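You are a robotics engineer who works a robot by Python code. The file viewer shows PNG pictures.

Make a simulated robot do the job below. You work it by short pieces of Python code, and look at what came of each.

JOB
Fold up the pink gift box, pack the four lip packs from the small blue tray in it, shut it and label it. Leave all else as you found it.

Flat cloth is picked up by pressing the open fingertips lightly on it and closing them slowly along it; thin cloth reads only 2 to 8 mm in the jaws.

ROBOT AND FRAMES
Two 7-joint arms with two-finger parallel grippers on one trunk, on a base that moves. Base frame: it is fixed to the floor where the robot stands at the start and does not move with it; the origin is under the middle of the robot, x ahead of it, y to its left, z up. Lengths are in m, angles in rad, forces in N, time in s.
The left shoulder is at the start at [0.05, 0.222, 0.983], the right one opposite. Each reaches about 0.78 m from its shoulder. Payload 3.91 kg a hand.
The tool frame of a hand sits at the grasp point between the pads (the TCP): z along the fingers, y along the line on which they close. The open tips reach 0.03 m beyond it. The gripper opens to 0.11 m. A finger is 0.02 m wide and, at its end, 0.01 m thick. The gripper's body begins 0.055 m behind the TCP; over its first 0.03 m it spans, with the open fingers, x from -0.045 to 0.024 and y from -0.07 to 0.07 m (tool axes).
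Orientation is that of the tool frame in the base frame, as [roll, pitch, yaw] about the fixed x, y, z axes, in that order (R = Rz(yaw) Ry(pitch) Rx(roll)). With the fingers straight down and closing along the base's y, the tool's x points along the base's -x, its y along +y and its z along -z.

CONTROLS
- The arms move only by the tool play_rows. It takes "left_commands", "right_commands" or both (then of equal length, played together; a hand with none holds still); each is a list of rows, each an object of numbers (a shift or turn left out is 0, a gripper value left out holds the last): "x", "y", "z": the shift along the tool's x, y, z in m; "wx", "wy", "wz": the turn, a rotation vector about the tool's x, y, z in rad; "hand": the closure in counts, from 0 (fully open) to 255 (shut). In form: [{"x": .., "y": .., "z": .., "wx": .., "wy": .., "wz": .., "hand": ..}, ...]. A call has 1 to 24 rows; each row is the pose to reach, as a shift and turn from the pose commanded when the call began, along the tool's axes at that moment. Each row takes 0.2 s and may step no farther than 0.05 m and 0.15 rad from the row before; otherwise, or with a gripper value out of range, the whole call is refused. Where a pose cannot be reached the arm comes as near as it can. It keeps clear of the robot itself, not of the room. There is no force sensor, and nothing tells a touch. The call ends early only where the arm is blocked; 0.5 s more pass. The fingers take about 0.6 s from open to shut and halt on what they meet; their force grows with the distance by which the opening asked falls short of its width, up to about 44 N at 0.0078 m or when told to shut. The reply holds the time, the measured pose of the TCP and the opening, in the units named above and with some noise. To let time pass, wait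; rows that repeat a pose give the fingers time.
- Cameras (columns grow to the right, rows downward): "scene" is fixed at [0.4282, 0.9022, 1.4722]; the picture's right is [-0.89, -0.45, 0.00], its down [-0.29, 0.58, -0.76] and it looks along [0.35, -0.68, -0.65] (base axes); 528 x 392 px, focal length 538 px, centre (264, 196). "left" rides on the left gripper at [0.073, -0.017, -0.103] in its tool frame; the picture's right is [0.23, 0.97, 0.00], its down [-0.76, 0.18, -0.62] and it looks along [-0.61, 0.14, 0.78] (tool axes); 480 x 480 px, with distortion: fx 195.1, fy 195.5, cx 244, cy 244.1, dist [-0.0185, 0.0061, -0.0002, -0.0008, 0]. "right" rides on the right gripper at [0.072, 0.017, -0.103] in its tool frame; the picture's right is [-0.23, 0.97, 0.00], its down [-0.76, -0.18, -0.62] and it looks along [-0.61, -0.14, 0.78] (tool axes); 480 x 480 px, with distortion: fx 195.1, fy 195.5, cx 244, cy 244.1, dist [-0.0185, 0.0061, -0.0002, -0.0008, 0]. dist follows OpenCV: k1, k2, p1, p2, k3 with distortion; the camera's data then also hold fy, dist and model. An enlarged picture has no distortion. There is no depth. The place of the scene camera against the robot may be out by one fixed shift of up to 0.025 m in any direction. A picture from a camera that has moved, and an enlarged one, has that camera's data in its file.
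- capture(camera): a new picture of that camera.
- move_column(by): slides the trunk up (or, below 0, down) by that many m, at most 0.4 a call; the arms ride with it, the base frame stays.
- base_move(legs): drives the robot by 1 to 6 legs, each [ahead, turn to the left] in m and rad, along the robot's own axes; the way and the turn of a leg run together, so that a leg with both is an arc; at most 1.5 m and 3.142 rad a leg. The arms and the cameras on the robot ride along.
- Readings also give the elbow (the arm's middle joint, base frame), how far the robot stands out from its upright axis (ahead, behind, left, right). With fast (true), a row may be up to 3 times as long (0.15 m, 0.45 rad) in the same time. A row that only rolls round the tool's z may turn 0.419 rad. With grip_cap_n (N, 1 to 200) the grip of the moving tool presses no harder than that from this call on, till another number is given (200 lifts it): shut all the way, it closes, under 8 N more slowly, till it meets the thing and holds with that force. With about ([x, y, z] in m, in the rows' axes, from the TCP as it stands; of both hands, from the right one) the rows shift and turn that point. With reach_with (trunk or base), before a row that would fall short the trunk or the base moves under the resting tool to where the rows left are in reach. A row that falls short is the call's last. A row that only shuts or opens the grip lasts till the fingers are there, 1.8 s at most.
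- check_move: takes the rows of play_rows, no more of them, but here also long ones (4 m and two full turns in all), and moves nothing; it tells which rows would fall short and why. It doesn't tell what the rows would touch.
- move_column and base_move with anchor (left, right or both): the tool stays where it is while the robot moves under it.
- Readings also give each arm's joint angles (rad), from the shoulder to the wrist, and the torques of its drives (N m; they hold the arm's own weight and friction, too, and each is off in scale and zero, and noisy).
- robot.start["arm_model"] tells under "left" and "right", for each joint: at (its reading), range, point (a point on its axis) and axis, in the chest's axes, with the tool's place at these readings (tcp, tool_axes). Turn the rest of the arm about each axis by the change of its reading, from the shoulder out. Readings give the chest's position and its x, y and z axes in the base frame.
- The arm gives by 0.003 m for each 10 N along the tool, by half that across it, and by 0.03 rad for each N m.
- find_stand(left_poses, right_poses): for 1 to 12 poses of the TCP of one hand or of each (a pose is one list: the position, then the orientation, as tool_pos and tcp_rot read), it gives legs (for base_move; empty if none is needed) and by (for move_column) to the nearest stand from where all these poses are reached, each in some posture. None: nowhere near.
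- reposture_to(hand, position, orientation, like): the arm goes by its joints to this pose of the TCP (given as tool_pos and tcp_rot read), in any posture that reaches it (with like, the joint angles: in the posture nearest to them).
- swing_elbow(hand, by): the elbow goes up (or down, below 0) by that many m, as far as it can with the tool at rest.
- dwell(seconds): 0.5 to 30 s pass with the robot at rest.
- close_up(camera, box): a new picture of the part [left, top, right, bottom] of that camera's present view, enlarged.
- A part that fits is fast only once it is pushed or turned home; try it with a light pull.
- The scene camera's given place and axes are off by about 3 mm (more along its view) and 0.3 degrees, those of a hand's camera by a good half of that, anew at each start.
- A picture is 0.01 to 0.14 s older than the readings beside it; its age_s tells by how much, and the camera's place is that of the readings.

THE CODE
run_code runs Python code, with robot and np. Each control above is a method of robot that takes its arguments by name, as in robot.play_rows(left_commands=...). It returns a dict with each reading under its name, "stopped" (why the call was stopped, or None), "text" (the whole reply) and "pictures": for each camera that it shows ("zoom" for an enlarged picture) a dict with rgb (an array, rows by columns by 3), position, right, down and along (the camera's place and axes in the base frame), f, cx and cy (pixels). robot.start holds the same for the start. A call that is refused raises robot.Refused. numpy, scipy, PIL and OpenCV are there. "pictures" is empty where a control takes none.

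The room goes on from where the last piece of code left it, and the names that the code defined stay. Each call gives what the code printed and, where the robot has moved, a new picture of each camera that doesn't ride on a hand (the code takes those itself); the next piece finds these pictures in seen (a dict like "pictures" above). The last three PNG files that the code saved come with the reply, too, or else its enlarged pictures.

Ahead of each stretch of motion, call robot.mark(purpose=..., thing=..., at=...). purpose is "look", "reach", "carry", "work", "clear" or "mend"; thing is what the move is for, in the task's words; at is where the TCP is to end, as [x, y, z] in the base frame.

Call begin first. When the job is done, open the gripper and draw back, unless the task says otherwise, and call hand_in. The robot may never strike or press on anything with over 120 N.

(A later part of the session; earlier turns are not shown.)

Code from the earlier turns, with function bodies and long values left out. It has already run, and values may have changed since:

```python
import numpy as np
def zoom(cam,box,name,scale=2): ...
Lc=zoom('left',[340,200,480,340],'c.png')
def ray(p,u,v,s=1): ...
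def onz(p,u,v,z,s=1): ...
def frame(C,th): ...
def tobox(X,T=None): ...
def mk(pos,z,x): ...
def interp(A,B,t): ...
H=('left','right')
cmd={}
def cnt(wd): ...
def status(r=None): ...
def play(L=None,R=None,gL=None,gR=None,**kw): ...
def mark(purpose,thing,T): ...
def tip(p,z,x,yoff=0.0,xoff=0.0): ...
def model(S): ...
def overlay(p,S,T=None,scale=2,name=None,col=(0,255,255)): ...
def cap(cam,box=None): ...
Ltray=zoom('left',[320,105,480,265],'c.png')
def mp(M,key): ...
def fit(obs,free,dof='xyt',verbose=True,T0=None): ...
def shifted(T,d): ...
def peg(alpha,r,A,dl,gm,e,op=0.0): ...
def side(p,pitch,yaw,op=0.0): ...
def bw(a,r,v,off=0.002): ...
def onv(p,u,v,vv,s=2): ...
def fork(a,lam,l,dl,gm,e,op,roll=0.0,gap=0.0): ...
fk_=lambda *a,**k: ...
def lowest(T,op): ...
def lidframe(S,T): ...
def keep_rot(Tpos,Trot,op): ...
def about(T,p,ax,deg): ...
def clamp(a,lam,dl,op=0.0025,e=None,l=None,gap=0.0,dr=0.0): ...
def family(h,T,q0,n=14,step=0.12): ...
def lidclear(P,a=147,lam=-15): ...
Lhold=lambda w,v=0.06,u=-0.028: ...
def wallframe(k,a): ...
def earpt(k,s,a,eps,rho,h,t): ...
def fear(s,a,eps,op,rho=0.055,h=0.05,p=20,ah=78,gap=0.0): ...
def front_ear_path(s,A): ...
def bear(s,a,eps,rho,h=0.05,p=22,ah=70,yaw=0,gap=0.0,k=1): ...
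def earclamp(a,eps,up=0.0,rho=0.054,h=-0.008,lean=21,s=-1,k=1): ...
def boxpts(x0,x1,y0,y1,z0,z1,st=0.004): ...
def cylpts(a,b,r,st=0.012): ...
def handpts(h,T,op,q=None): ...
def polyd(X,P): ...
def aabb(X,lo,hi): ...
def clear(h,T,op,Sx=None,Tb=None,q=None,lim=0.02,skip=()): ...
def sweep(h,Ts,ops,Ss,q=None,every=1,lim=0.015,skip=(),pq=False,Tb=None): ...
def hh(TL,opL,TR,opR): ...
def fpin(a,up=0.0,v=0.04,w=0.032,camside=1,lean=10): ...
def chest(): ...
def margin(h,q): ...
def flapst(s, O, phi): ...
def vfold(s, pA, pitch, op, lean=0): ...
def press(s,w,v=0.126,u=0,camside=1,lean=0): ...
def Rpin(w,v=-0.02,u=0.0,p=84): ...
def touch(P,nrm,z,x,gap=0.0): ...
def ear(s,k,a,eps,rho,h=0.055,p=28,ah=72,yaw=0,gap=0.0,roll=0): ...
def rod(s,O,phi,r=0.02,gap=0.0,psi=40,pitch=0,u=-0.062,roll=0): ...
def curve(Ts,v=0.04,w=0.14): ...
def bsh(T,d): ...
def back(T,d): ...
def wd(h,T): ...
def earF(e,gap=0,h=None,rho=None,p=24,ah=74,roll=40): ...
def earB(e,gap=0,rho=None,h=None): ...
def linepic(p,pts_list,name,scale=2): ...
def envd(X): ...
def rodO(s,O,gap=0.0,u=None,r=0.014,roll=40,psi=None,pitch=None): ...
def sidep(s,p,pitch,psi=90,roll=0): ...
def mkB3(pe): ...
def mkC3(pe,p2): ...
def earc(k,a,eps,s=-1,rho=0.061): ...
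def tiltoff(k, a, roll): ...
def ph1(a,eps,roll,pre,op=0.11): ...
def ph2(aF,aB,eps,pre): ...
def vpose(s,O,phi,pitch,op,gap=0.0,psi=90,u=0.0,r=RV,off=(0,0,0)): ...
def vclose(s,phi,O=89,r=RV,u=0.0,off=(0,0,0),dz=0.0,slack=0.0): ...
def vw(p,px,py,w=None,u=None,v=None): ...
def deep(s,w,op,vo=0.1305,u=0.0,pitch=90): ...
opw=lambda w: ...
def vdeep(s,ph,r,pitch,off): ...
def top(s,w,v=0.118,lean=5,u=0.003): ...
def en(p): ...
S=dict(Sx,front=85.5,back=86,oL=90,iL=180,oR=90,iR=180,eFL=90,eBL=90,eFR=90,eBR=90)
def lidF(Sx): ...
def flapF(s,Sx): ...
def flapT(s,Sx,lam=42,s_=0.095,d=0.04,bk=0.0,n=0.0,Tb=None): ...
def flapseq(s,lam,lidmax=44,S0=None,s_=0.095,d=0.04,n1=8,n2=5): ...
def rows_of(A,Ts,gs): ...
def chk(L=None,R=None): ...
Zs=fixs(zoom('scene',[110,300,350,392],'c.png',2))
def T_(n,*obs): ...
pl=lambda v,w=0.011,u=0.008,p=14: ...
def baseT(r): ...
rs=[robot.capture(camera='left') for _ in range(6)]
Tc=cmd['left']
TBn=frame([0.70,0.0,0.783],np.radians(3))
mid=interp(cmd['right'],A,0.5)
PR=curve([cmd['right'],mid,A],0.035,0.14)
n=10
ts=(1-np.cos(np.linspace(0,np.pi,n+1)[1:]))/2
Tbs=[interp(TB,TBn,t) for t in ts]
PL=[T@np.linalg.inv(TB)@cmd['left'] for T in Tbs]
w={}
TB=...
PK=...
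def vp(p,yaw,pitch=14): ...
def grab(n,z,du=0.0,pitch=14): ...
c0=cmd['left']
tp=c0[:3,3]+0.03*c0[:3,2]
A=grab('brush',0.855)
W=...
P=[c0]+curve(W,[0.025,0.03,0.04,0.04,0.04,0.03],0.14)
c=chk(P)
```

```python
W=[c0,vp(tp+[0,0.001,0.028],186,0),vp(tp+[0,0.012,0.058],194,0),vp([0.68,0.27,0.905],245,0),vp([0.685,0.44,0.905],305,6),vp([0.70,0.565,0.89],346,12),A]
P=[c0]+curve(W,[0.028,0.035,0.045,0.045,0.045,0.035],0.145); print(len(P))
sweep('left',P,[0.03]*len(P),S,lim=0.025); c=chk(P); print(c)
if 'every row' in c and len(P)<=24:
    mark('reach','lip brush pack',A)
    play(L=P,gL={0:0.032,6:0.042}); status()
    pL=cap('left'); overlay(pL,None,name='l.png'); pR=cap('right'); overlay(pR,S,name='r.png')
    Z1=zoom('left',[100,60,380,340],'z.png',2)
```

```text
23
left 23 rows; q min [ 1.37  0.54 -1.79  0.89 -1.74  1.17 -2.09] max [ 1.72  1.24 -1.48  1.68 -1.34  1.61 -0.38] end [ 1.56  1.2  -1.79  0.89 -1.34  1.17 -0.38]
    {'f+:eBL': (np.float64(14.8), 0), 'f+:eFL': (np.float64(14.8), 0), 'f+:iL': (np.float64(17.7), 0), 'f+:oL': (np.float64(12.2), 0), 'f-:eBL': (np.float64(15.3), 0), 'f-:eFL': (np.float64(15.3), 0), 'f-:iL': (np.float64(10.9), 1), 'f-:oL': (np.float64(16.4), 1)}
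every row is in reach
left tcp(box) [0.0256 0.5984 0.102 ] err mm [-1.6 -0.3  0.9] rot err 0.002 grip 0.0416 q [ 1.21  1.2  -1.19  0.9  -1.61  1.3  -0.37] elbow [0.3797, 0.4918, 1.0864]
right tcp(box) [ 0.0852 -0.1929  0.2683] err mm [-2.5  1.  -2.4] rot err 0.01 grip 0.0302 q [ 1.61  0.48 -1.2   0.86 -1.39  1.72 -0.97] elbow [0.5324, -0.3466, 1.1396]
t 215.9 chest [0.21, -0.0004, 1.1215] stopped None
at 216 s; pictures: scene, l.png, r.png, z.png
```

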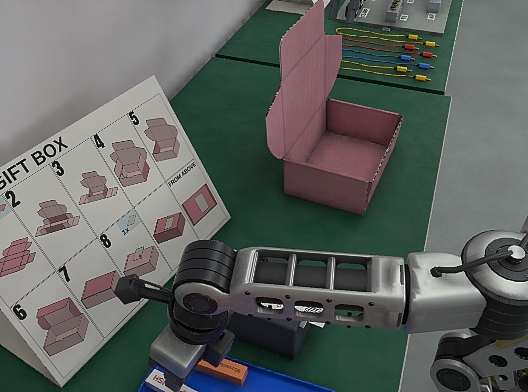

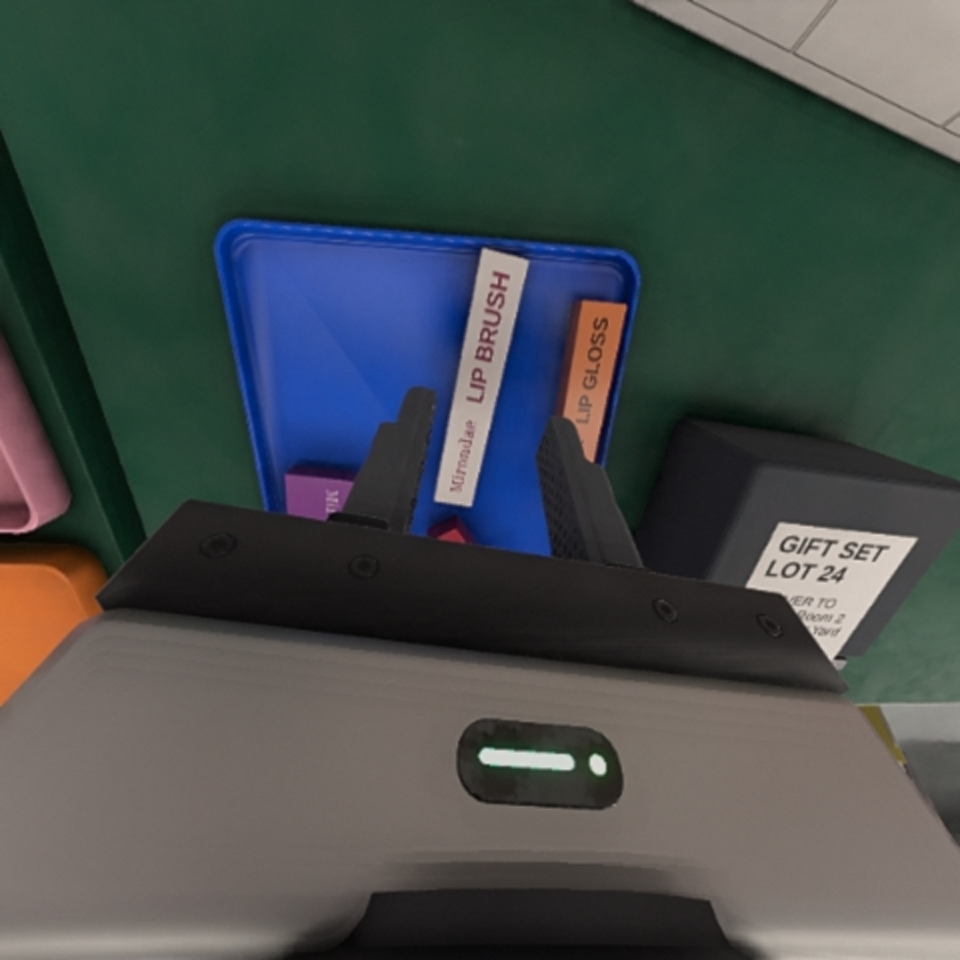

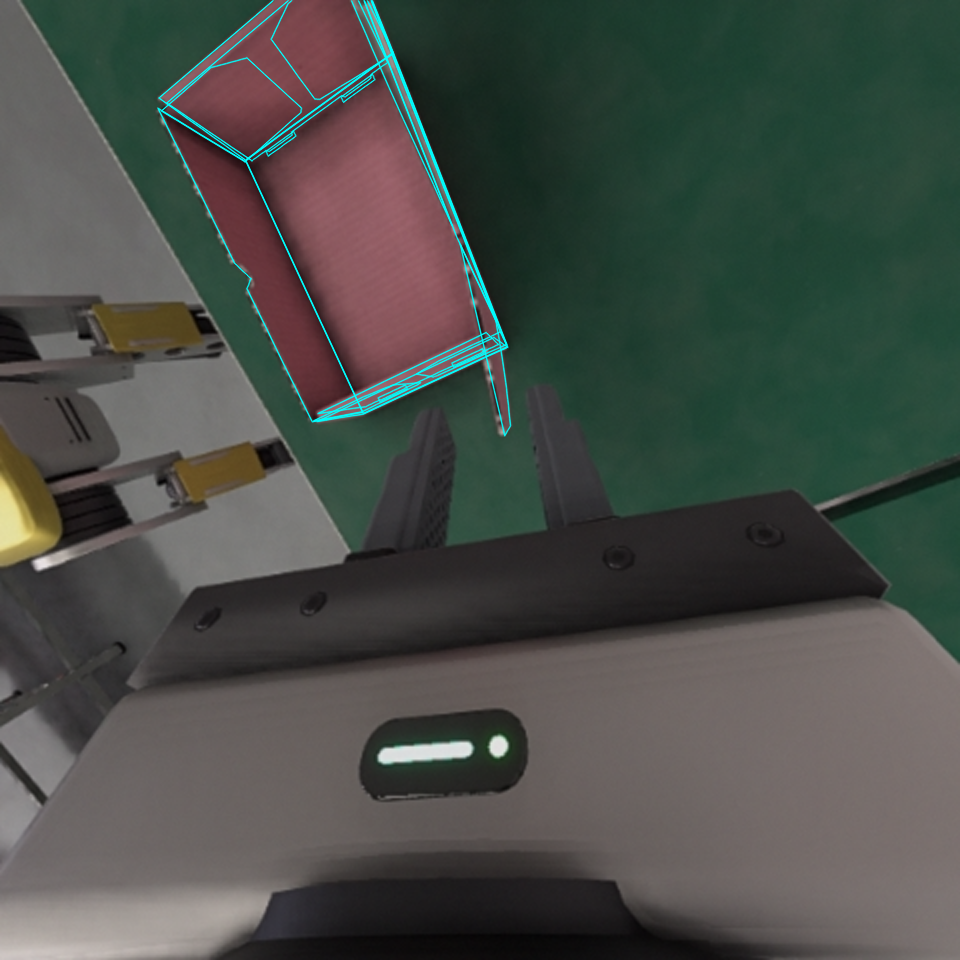

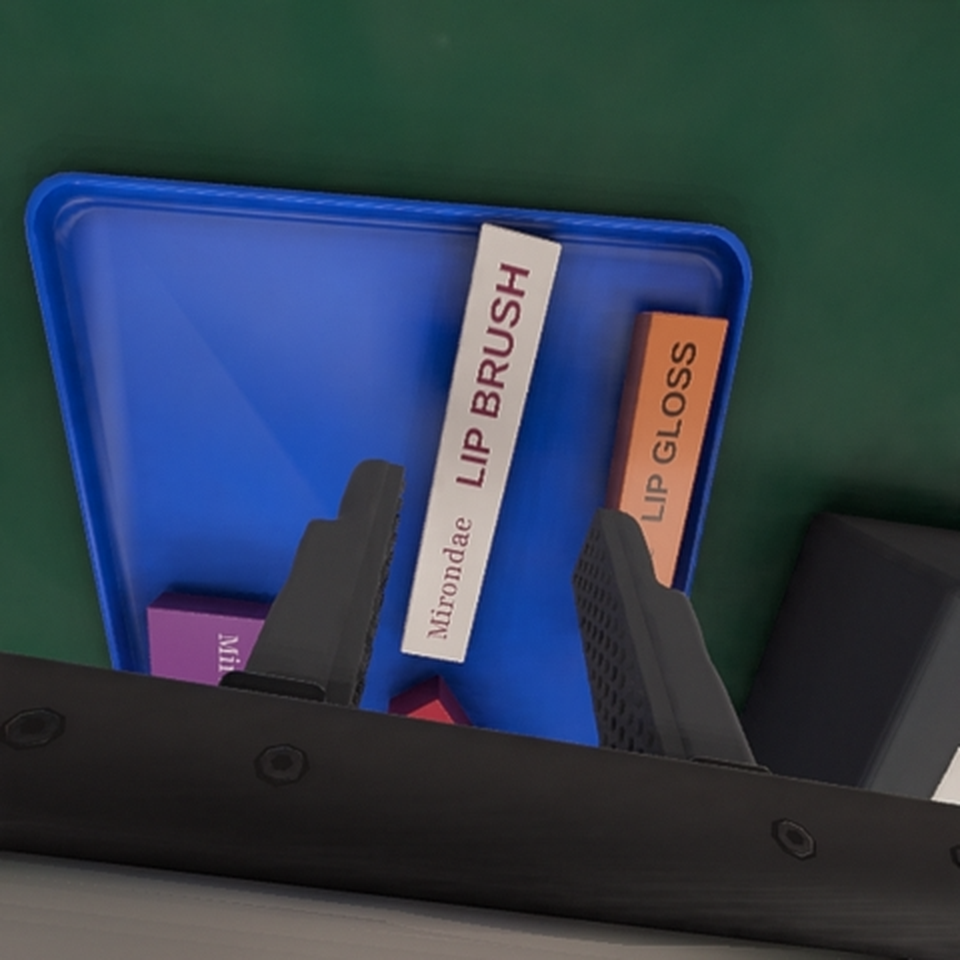

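```python
Bc=[T_('b far L',(Z1,483,223),(Ltray,425,795),(Zs,157,731)),T_('b far R',(Z1,562,243),(Ltray,388,787),(Zs,199,682)),
T_('b near R',(Z1,463,662),(Ltray,614,532),(Lc,474,543)),T_('b near L',(Z1,402,651),(Ltray,654,545),(Lc,526,553))]
T_('g far L',(Z1,651,312),(Ltray,355,760),(Zs,274,618));T_('g far R',(Z1,728,320),(Ltray,311,754),(Zs,305,569))
T_('p far L',(Z1,148,608),(Ltray,817,597),(Lc,717,595));T_('t far L',(Z1,434,698),(Ltray,726,487),(Lc,606,513))
T_('g far L bottom',(Z1,637,313),(Zs,276,650))
for z in (0.797,0.799):
    print(z,[np.round(onz(Z1,u,v,z,2),4) for u,v in ((483,223),(562,243),(463,662),(402,651))])
for z in (0.786,0.790,0.794,0.798):
    print(z,'rim outer Z1',[np.round(onz(Z1,u,v,z,2)[:2],4) for u,v in ((750,290),(690,590))],'scene',[np.round(onz(Zs,u,v,z,2)[:2],4) for u,v in ((330,566),(640,669))])
Z2=zoom('left',[270,110,350,250],'z.png',2)
```

```text
b far L [0.7672 0.6089 0.798 ] [1.4 1.  0.6]
b far R [0.7664 0.5878 0.7982] [0.7 1.3 0.8]
b near R [0.637  0.5921 0.7972] [1.7 0.9 1.1]
b near L [0.6378 0.6136 0.7967] [1.9 1.5 0.5]
g far L [0.7551 0.5595 0.8022] [1.5 1.  0.6]
g far R [0.7571 0.538  0.8018] [0.9 0.8 0.1]
p far L [0.641  0.6967 0.7978] [2.1 1.7 0.8]
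t far L [0.6132 0.6068 0.8036] [10.3  4.4  6.2]
g far L bottom [0.7541 0.5614 0.7886] [0.6 0.6]
0.797 [array([0.7664, 0.6099, 0.797 ]), array([0.766, 0.588, 0.797]), array([0.6352, 0.5929, 0.797 ]), array([0.6361, 0.6145, 0.797 ])]
0.799 [array([0.7661, 0.61  , 0.799 ]), array([0.7657, 0.5883, 0.799 ]), array([0.6362, 0.5931, 0.799 ]), array([0.6371, 0.6145, 0.799 ])]
0.786 rim outer Z1 [array([0.7664, 0.5285]), array([0.6712, 0.5163])] scene [array([0.7576, 0.5247]), array([0.6432, 0.5118])]
0.79 rim outer Z1 [array([0.7659, 0.5301]), array([0.6725, 0.5181])] scene [array([0.7558, 0.5268]), array([0.642, 0.514])]
0.794 rim outer Z1 [array([0.7654, 0.5317]), array([0.6738, 0.5199])] scene [array([0.7539, 0.529 ]), array([0.6408, 0.5162])]
0.798 rim outer Z1 [array([0.765 , 0.5332]), array([0.6751, 0.5217])] scene [array([0.7521, 0.5311]), array([0.6396, 0.5184])]
at 216 s; pictures: z.png
```

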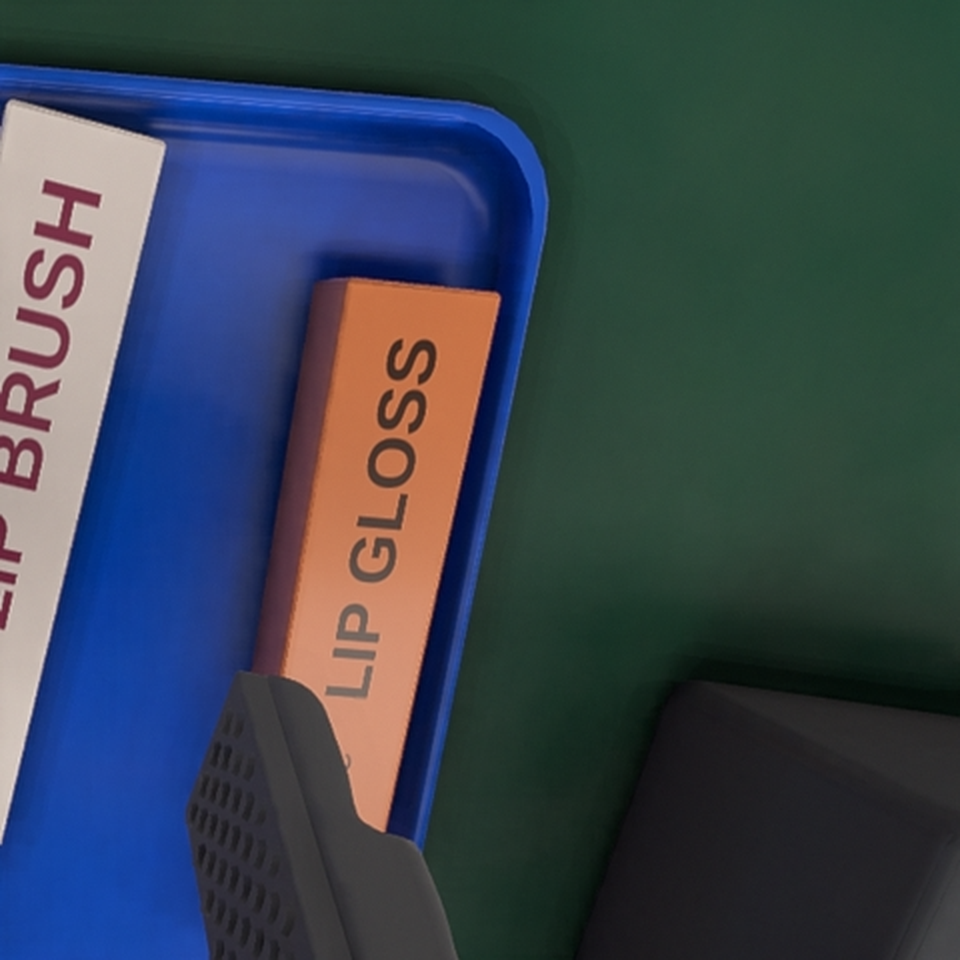

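```python
def edges(p,a,b,sc=2,n=12,rad=14,fn=lambda im: im[...,2].astype(float)-im[...,1]):
    """sub-pixel edge points between a and b (px at scale sc)"""
    from scipy.ndimage import map_coordinates,gaussian_filter
    f=gaussian_filter(fn(p['rgb']),0.6); a=np.array(a,float);b=np.array(b,float); t=(b-a)/np.linalg.norm(b-a); nn=np.array([-t[1],t[0]]); out=[]
    for s in np.linspace(0,1,n):
        c=a+(b-a)*s; ks=np.arange(-rad,rad+.01,0.25); pts=(c+ks[:,None]*nn+0.5)/sc-0.5
        v=map_coordinates(f,[pts[:,1],pts[:,0]],order=3); g=np.abs(np.gradient(v)); out.append(c+ks[g.argmax()]*nn)
    return np.array(out)
def plane(p,E,sc=2):
    D=np.array([ray(p,u,v,sc)[1] for u,v in E]); n=np.linalg.svd(D)[2][-1]; return n,n@np.array(p['position'])
def line3(pa,pb,xs,ax=0):
    out=[]
    for x in xs:
        e=np.zeros(3);e[ax]=1; out.append(np.linalg.solve(np.array([pa[0],pb[0],e]),[pa[1],pb[1],x]))
    return np.round(out,4)
Ea=edges(Z1,(31,260),(100,620),rad=8); Eb=edges(Ltray,(690,770),(800,632),rad=8); Ec=edges(Lc,(570,735),(700,615),rad=8)
print('left rim',line3(plane(Z1,Ea),plane(Ltray,Eb),[0.68,0.75]),line3(plane(Z1,Ea),plane(Lc,Ec),[0.68,0.75]))
Ea=edges(Z1,(120,174),(460,198),rad=8); Eb=edges(Ltray,(450,799),(610,810),rad=8); Ec=edges(Lc,(430,760),(510,764),rad=8)
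print('far rim',line3(plane(Z1,Ea),plane(Ltray,Eb),[0.62,0.70],1),line3(plane(Z1,Ea),plane(Lc,Ec),[0.66,0.70],1))
Ea=edges(Z2,(543,260),(430,830),rad=8); Eb=edges(Zs,(330,566),(640,669),rad=6)
for z in (0.790,0.793,0.796): print(z,np.round([onz(Z2,*e,z,2)[:2] for e in Ea[[0,-1]]],4).tolist(),np.round([onz(Zs,*e,z,2)[:2] for e in Eb[[0,-1]]],4).tolist(),'inner',np.round(onz(Z2,522,260,z,2),4),np.round(onz(Z2,413,830,z,2),4))
print('gloss right edge',np.round([onz(Z2,*e,0.8025,2) for e in ((501,294),(391,830),(349,279),(281,676))],4))
```

```text
left rim [[0.68   0.7252 0.7853]
 [0.75   0.7333 0.7863]] [[0.68   0.724  0.7876]
 [0.75   0.7324 0.7881]]
far rim [[0.7696 0.62   0.794 ]
 [0.7594 0.7    0.7935]] [[0.7648 0.66   0.7916]
 [0.7598 0.7    0.791 ]]
0.79 [[0.7625, 0.5296], [0.6738, 0.518]] [[0.7556, 0.5276], [0.6421, 0.5133]] inner [0.7619 0.5321 0.79  ] [0.6732 0.5203 0.79  ]
0.793 [[0.7622, 0.5308], [0.6747, 0.5193]] [[0.7542, 0.5292], [0.6412, 0.515]] inner [0.7616 0.5333 0.793 ] [0.6742 0.5216 0.793 ]
0.796 [[0.7619, 0.532], [0.6757, 0.5207]] [[0.7528, 0.5308], [0.6403, 0.5167]] inner [0.7613 0.5344 0.796 ] [0.6751 0.523  0.796 ]
gloss right edge [[0.7561 0.5384 0.8025]
 [0.6766 0.5295 0.8025]
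 [0.7539 0.56   0.8025]
 [0.6984 0.5544 0.8025]]
at 216 s; pictures: none, as the robot has not moved
```

```python
PK['brush'].update(c=[0.7014,0.6012],yaw=-2.1); PK['gloss'].update(c=[0.7005,0.5432],yaw=6.2)
G=grab('brush',0.7885)
P=[interp(cmd['left'],G,t) for t in (0.4,0.8,0.95,1)]+[G]
print(chk(P))
mark('reach','lip brush pack',G)
play(L=P,gL={4:0.0},grip_cap_n=15); status()
pL=cap('left'); overlay(pL,None,name='l.png');
```

```text
every row is in reach
left tcp(box) [0.0232 0.6008 0.0349] err mm [-2.5 -0.1  0.3] rot err 0.003 grip 0.021 q [ 1.08  1.14 -1.2   0.8  -1.56  1.15 -0.43] elbow [0.3898, 0.483, 1.0644]
right tcp(box) [ 0.0852 -0.1928  0.2682] err mm [-2.5  1.1 -2.5] rot err 0.01 grip 0.0302 q [ 1.61  0.48 -1.2   0.86 -1.39  1.72 -0.97] elbow [0.5306, -0.3449, 1.1398]
t 219.0 chest [0.21, -0.0003, 1.1214] stopped None
at 219 s; pictures: scene, l.png
```

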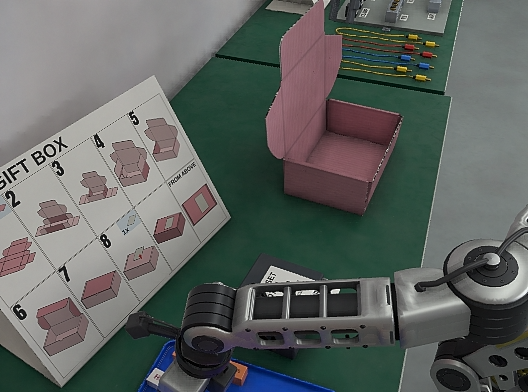

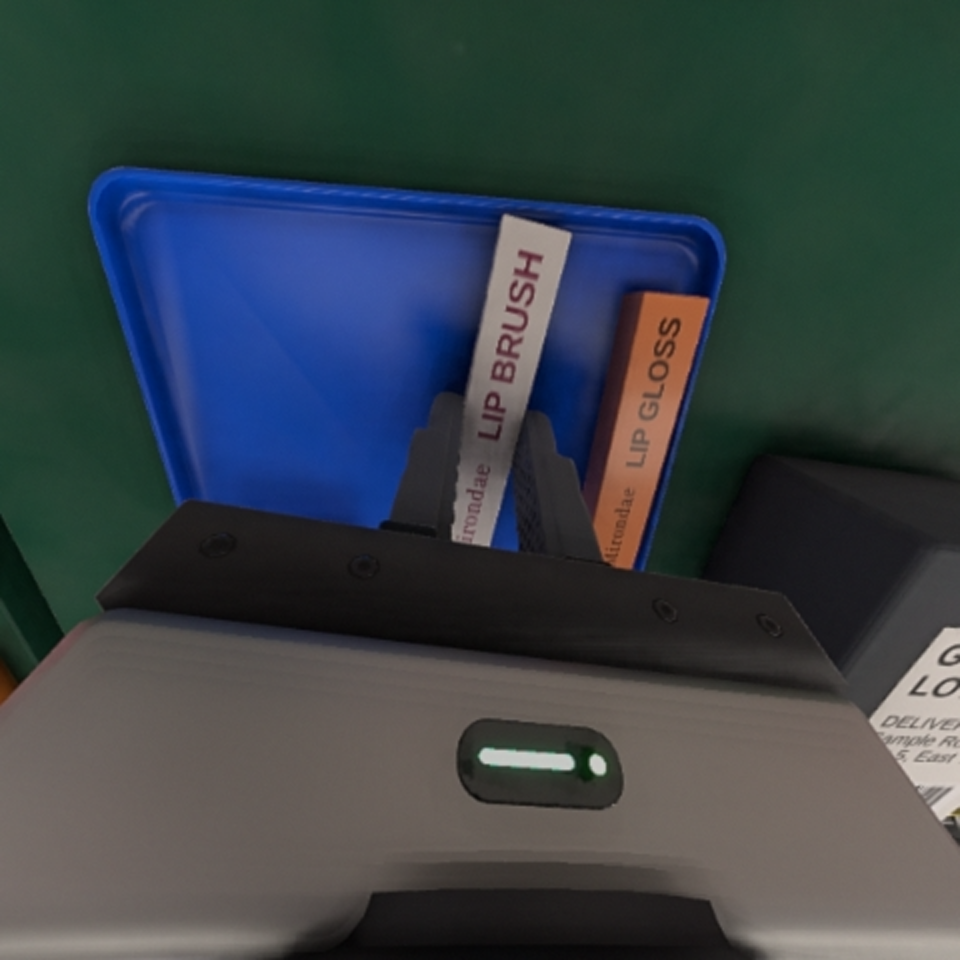

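```python
def pl(v,w,u=0.008,p=14): return tip([u,v,w],[np.sin(np.radians(p)),0,-np.cos(np.radians(p))],[1,0,0])
def tipof(T): return T[:3,3]+0.03*T[:3,2]
def packpts(n,G):
    k=PK[n]; X=boxpts(-k['L']/2,k['L']/2,-k['W']/2,k['W']/2,0,k['H'],0.005); F=frame([k['c'][0],k['c'][1],0.7835],np.radians(k['yaw']))
    D=np.linalg.inv(G)@F; return X@D[:3,:3].T+D[:3,3]
def packclear(X,Ts,lim=0.025):
    w={}; M=model(S)
    for i,T in enumerate(Ts):
        Y=X@T[:3,:3].T+T[:3,3]; e=envd(Y); ds={k:e[k].min() for k in ('printer','board')}; Yb=tobox(Y)
        if np.linalg.norm(Yb.mean(0))<0.4:
            for k in ('front','back','iL','iR','oL','lid','dL','dR'): ds[k]=polyd(Yb,M[k]).min()
        for k,d in ds.items():
            if d<lim: w[k]=min(w.get(k,(999,0)),(round(d*1000),i))
    print('pack',w); return w
def dense(Ts,n=3): return [interp(a,b,t) for a,b in zip(Ts[:-1],Ts[1:]) for t in np.arange(1,n+1)/n]
def carry(n,v,u,pitch=14,dz=0.001,mids=None):
    c0=cmd['left']; t=tipof(c0); h=t[2]-0.7835; yaw=PK[n]['yaw']; w=h+dz
    xm=0.69 if t[0]>0.65 else 0.63
    W=[c0,shifted(c0,[-0.001,0,0.02]),vp([t[0]-0.003,t[1]-0.015,t[2]+0.07],yaw*0.85+0.45,pitch),vp([xm,0.46,0.895+h],yaw*0.5+1.5,pitch),
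       pl(0.17,0.117+h,-0.003,pitch),pl(v+0.03 if v<0.03 else v+0.012,0.104+h,0.002,pitch),pl(v+0.002,0.055+h,u-0.002,pitch),pl(v,w+0.008,u,pitch)]
    return curve(W,[0.025,0.04,0.047,0.047,0.045,0.04,0.03],0.14)+[pl(v,w,u,pitch)]
X=packpts('brush',cmd['left'])
P=carry('brush',-0.039,0.008); sweep('left',P,0.021,S,lim=0.02); packclear(X,dense([cmd['left']]+P)); print(chk(P))
```

```text
left 22 rows; q min [ 1.12  0.07 -1.7   0.83 -1.97  1.2  -0.41] max [ 1.53  1.32 -1.19  1.89 -1.57  1.58  1.38] end [ 1.37  0.07 -1.7   1.3  -1.97  1.32  1.37]
    {'cam:lid': (np.float64(14.8), 21), 'f+:floor': (np.float64(3.6), 21), 'f+:table': (np.float64(5.6), 21), 'f-:floor': (np.float64(3.6), 21), 'f-:table': (np.float64(5.6), 21)}
pack {'lid': (19, 55), 'back': (10, 63)}
every row is in reach
at 219 s; pictures: scene
```

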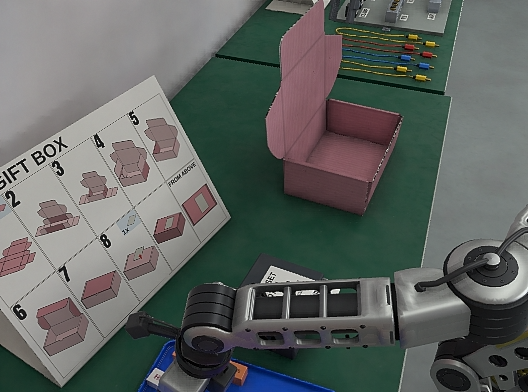

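```python
mark('carry','lip brush pack',P[-1])
play(L=P); status()
pL=cap('left'); overlay(pL,S,name='l.png'); pR=cap('right'); overlay(pR,S,name='r.png');
```

```text
left tcp(box) [-0.0022 -0.0378  0.0338] err mm [-2.9  1.2 -1.3] rot err 0.003 grip 0.0208 q [ 1.24  0.08 -1.52  1.32 -2.13  1.45  1.32] elbow [0.5452, 0.2256, 1.021]
right tcp(box) [ 0.0852 -0.1929  0.2682] err mm [-2.5  1.  -2.5] rot err 0.01 grip 0.0302 q [ 1.61  0.48 -1.2   0.86 -1.38  1.72 -0.97] elbow [0.5292, -0.3409, 1.14]
t 223.8 chest [0.2102, -0.0004, 1.1187] stopped None
at 224 s; pictures: scene, l.png, r.png
```

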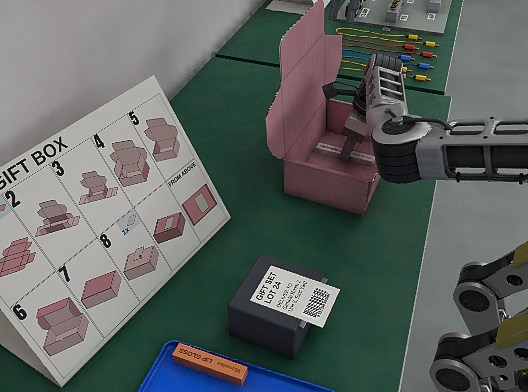

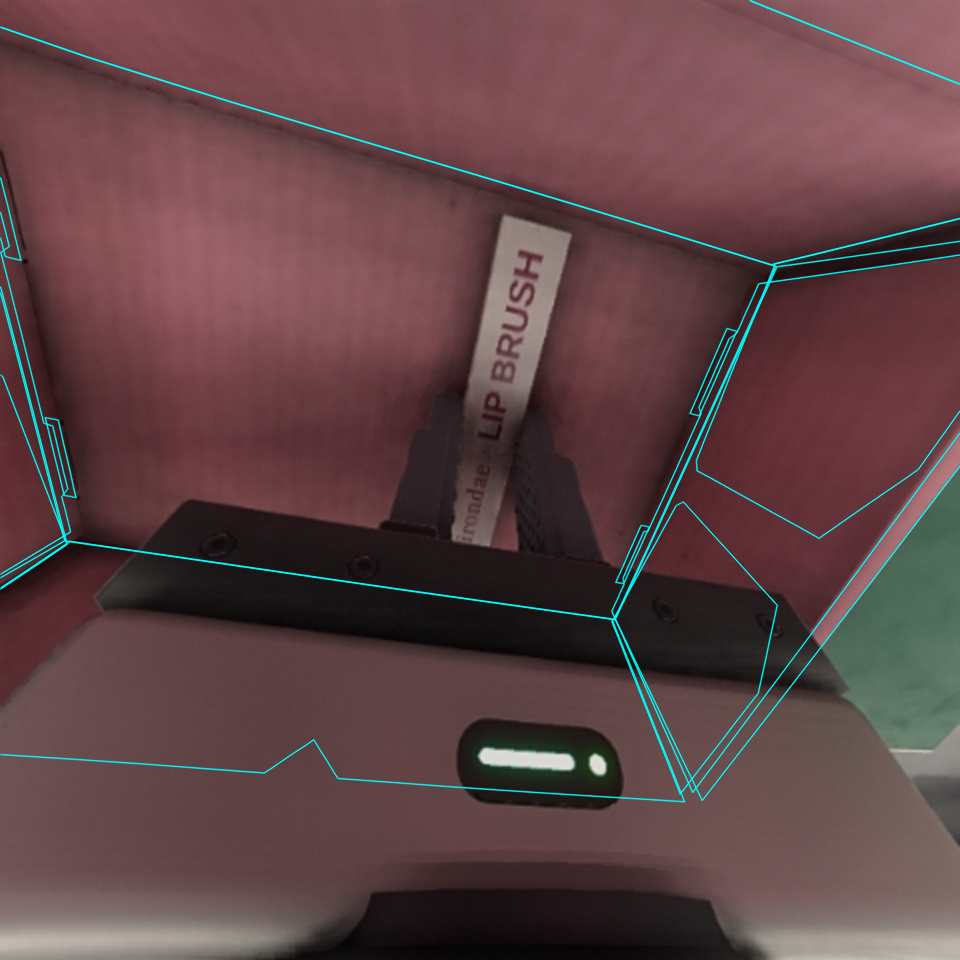

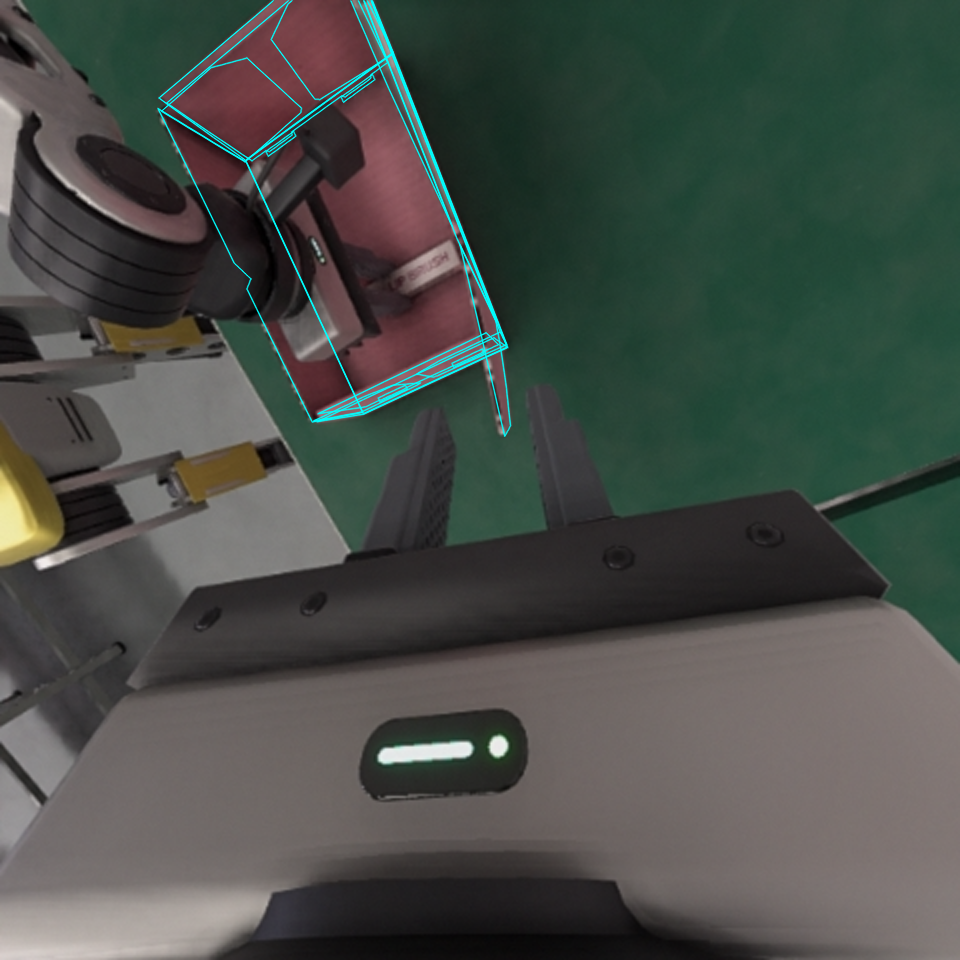

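```python
def goback(A,yaw,pitch=14):
    c0=cmd['left']; u,v,w=tobox(tipof(c0)); t=tipof(A); xm=0.685 if t[0]>0.65 else 0.63
    W=[c0,pl(v,w+0.03,u-0.001),pl(v+0.02 if v<0.03 else v+0.008,0.095,u-0.006),pl(0.17,0.117,-0.008),vp([xm,0.44,0.895],yaw*0.6+1.2,pitch),vp([t[0]-0.005,t[1]-0.018,max(0.875,t[2]+0.028)],yaw*0.95,pitch),A]
    return [c0]+curve(W,[0.03,0.042,0.047,0.047,0.045,0.03],0.14)
A=grab('gloss',0.826)
P=goback(A,6.2); sweep('left',P,0.034,S,lim=0.02); c=chk(P); print(c)
if 'every row' in c and len(P)<=24:
    mark('reach','lip gloss pack',A)
    play(L=P,gL={0:0.032,8:0.036}); status()
    pL=cap('left'); Z3=zoom('left',[130,80,350,300],'z.png',2); pR=cap('right'); overlay(pR,S,name='r.png')
```

```text
left 20 rows; q min [ 1.26  0.08 -1.63  1.2  -2.11  1.11  0.05] max [ 1.57  1.34 -1.51  1.92 -1.55  1.55  1.37] end [ 1.41  1.27 -1.63  1.2  -1.55  1.11  0.05]
    {'cam:lid': (np.float64(14.8), 0), 'f+:floor': (np.float64(3.6), 0), 'f+:table': (np.float64(5.6), 0), 'f-:floor': (np.float64(3.6), 0), 'f-:table': (np.float64(5.6), 0)}
every row is in reach
left tcp(box) [0.0211 0.5411 0.0721] err mm [-0.5 -0.9 -0. ] rot err 0.004 grip 0.0357 q [ 1.16  1.26 -1.28  1.2  -1.66  1.19  0.04] elbow [0.3624, 0.4988, 1.0817]
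right tcp(box) [ 0.0852 -0.193   0.2683] err mm [-2.5  0.9 -2.4] rot err 0.01 grip 0.0302 q [ 1.61  0.48 -1.2   0.86 -1.39  1.72 -0.97] elbow [0.5293, -0.3453, 1.1391]
t 228.5 chest [0.2108, -0.0006, 1.1219] stopped None
at 229 s; pictures: scene, z.png, r.png
```

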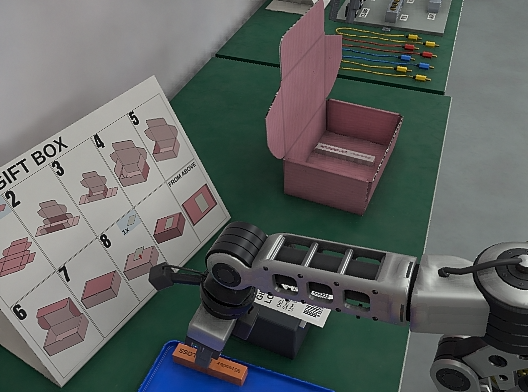

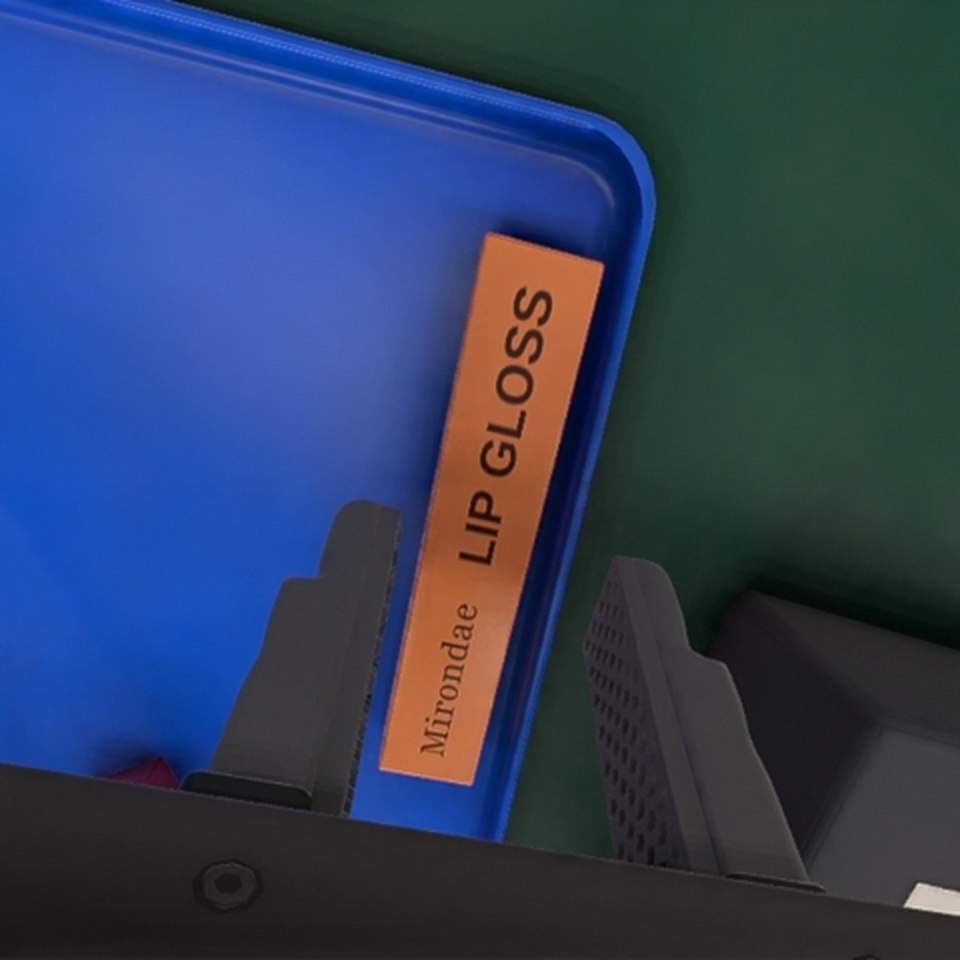

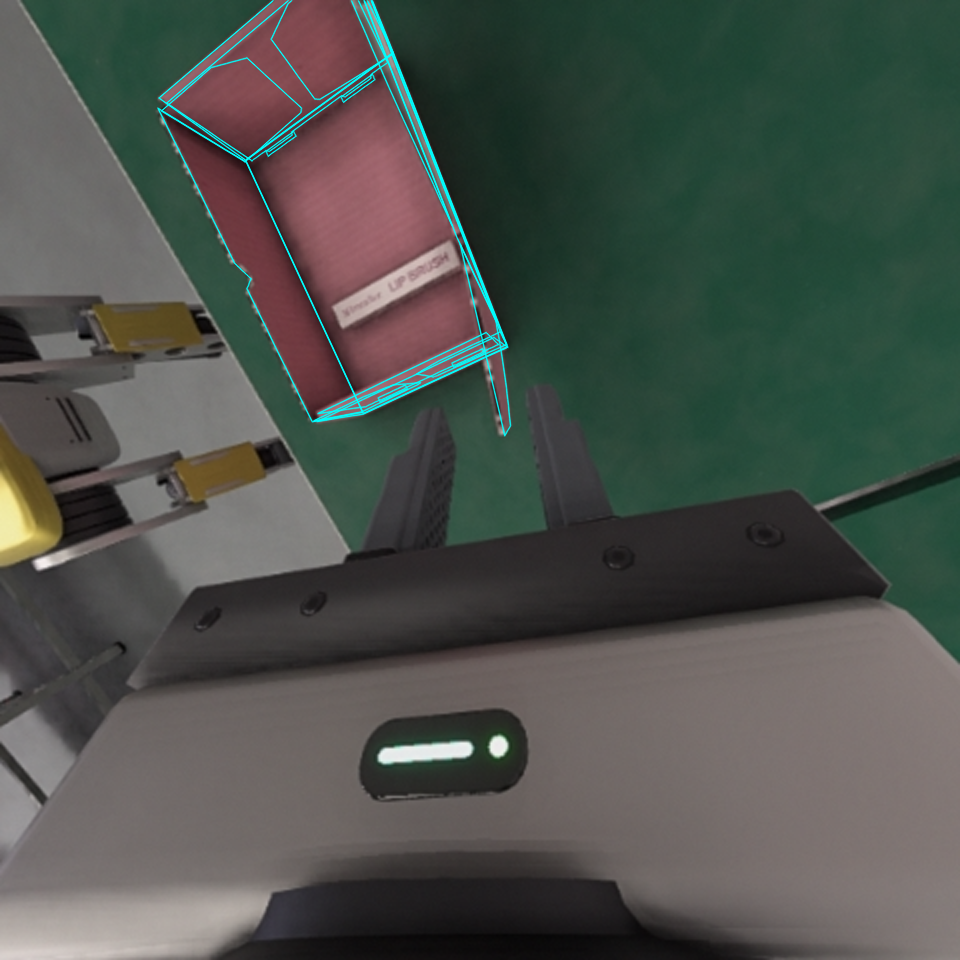

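```python
Gc=[T_('far L',(Z3,487,234),(Z2,349,279),(Zs,274,618),(Ltray,355,760)),T_('far R',(Z3,604,264),(Z2,501,294),(Zs,305,569),(Ltray,311,754)),
T_('near R',(Z3,473,786),(Zs,605,674),(Ltray,467,529)),T_('near L',(Z3,380,769),(Zs,580,726),(Ltray,510,535))]
print(np.round([onz(Z3,u,v,0.8025,2) for u,v in ((487,234),(604,264),(473,786),(380,769))],4))
Ea=edges(Z3,(646,250),(507,830),rad=8); Eb=edges(Z2,(543,260),(430,830),rad=8); Ec=edges(Zs,(330,566),(640,669),rad=6)
print(line3(plane(Z3,Ea),plane(Z2,Eb),[0.68,0.70,0.75]),line3(plane(Z3,Ea),plane(Zs,Ec),[0.68,0.70,0.75]))
print('inner rim',np.round(onz(Z3,575,490,0.792,2),4),'outer',np.round(onz(Z3,588,490,0.792,2),4))
```

```text
far L [0.7545 0.5594 0.8026] [1.4 0.9 0.8 1.6]
far R [0.7566 0.538  0.802 ] [1.  0.6 0.4 1.2]
near R [0.6476 0.5277 0.804 ] [0.7 0.8 1. ]
near L [0.6459 0.548  0.8031] [1.5 0.2 1.6]
[[0.7531 0.5597 0.8025]
 [0.7556 0.5383 0.8025]
 [0.6461 0.5269 0.8025]
 [0.6441 0.5487 0.8025]]
[[0.68   0.519  0.7906]
 [0.7    0.5216 0.7904]
 [0.75   0.528  0.7901]] [[0.68   0.5193 0.792 ]
 [0.7    0.5219 0.7922]
 [0.75   0.5285 0.7928]]
inner rim [0.7154 0.5267 0.792 ] outer [0.7163 0.5241 0.792 ]
at 229 s; pictures: none, as the robot has not moved
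```

```python
PK['gloss'].update(c=[0.7005,0.5434],yaw=5.9)
G=grab('gloss',0.7955)
P=[interp(cmd['left'],G,t) for t in (0.55,0.9,1)]+[G]
mark('reach','lip gloss pack',G)
play(L=P,gL={3:0.0}); status()
pL=cap('left'); overlay(pL,None,name='l.png')
X=packpts('gloss',cmd['left'])
P=carry('gloss',-0.080,0.008); sweep('left',P,0.032,S,lim=0.02); packclear(X,dense([cmd['left']]+P)); print(chk(P)); print(min(hh(T,0.03,cmd['right'],0.03) for T in P[-8:]))
```

```text
left tcp(box) [0.0212 0.5424 0.0424] err mm [-0.5  0.2  0.8] rot err 0.005 grip 0.0211 q [ 1.1   1.23 -1.29  1.16 -1.65  1.11  0.02] elbow [0.3718, 0.4948, 1.0709]
right tcp(box) [ 0.0852 -0.1928  0.2682] err mm [-2.5  1.1 -2.5] rot err 0.01 grip 0.0302 q [ 1.61  0.48 -1.2   0.86 -1.39  1.72 -0.97] elbow [0.5293, -0.3453, 1.1391]
t 231.3 chest [0.2109, -0.0005, 1.1219] stopped None
left 20 rows; q min [ 1.14 -0.07 -1.71  1.15 -1.93  1.17  0.04] max [ 1.57  1.32 -1.23  1.9  -1.66  1.57  1.39] end [ 1.39 -0.07 -1.71  1.15 -1.93  1.32  1.36]
    {'body:eFR': (np.float64(10.0), 19), 'body:iR': (np.float64(6.0), 19), 'body:oR': (np.float64(6.1), 19), 'cam:lid': (np.float64(15.3), 19), 'f+:eBR': (np.float64(9.5), 19), 'f+:eFR': (np.float64(9.0), 19), 'f+:floor': (np.float64(10.6), 19), 'f+:iR': (np.float64(6.0), 19), 'f+:oR': (np.float64(11.5), 19), 'f+:table': (np.float64(12.6), 19), 'f-:floor': (np.float64(10.6), 19), 'f-:table': (np.float64(12.6), 19)}
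pack {'printer': (22, 7), 'back': (20, 57)}
every row is in reach
0.07945150503677897
at 231 s; pictures: scene, l.png
```

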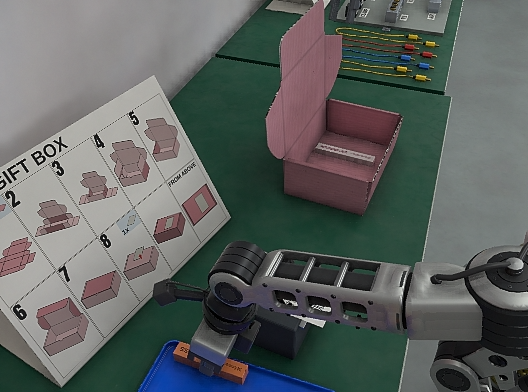

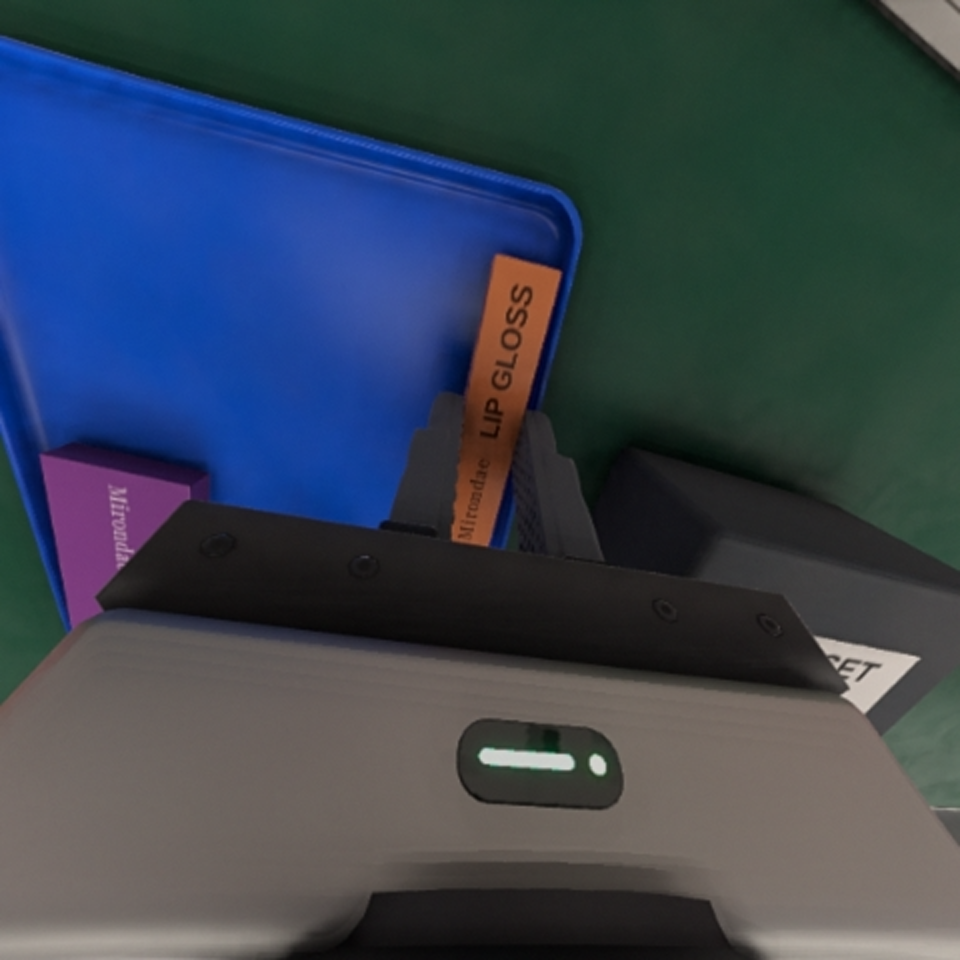

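```python
P=carry('gloss',-0.078,0.008,dz=0.002)
mark('carry','lip gloss pack',P[-1])
play(L=P); status()
pL=cap('left'); overlay(pL,None,name='l.png'); pR=cap('right'); overlay(pR,S,name='r.png');
```

```text
left tcp(box) [-0.0006 -0.0786  0.0435] err mm [-1.4 -0.6  0.4] rot err 0.005 grip 0.0211 q [ 1.27 -0.06 -1.53  1.16 -2.1   1.44  1.3 ] elbow [0.5437, 0.1856, 1.0367]
right tcp(box) [ 0.0852 -0.1928  0.2682] err mm [-2.5  1.1 -2.5] rot err 0.01 grip 0.0302 q [ 1.61  0.48 -1.2   0.86 -1.39  1.72 -0.97] elbow [0.5293, -0.3453, 1.1391]
t 235.6 chest [0.2109, -0.0005, 1.1217] stopped None
at 236 s; pictures: scene, l.png, r.png
```

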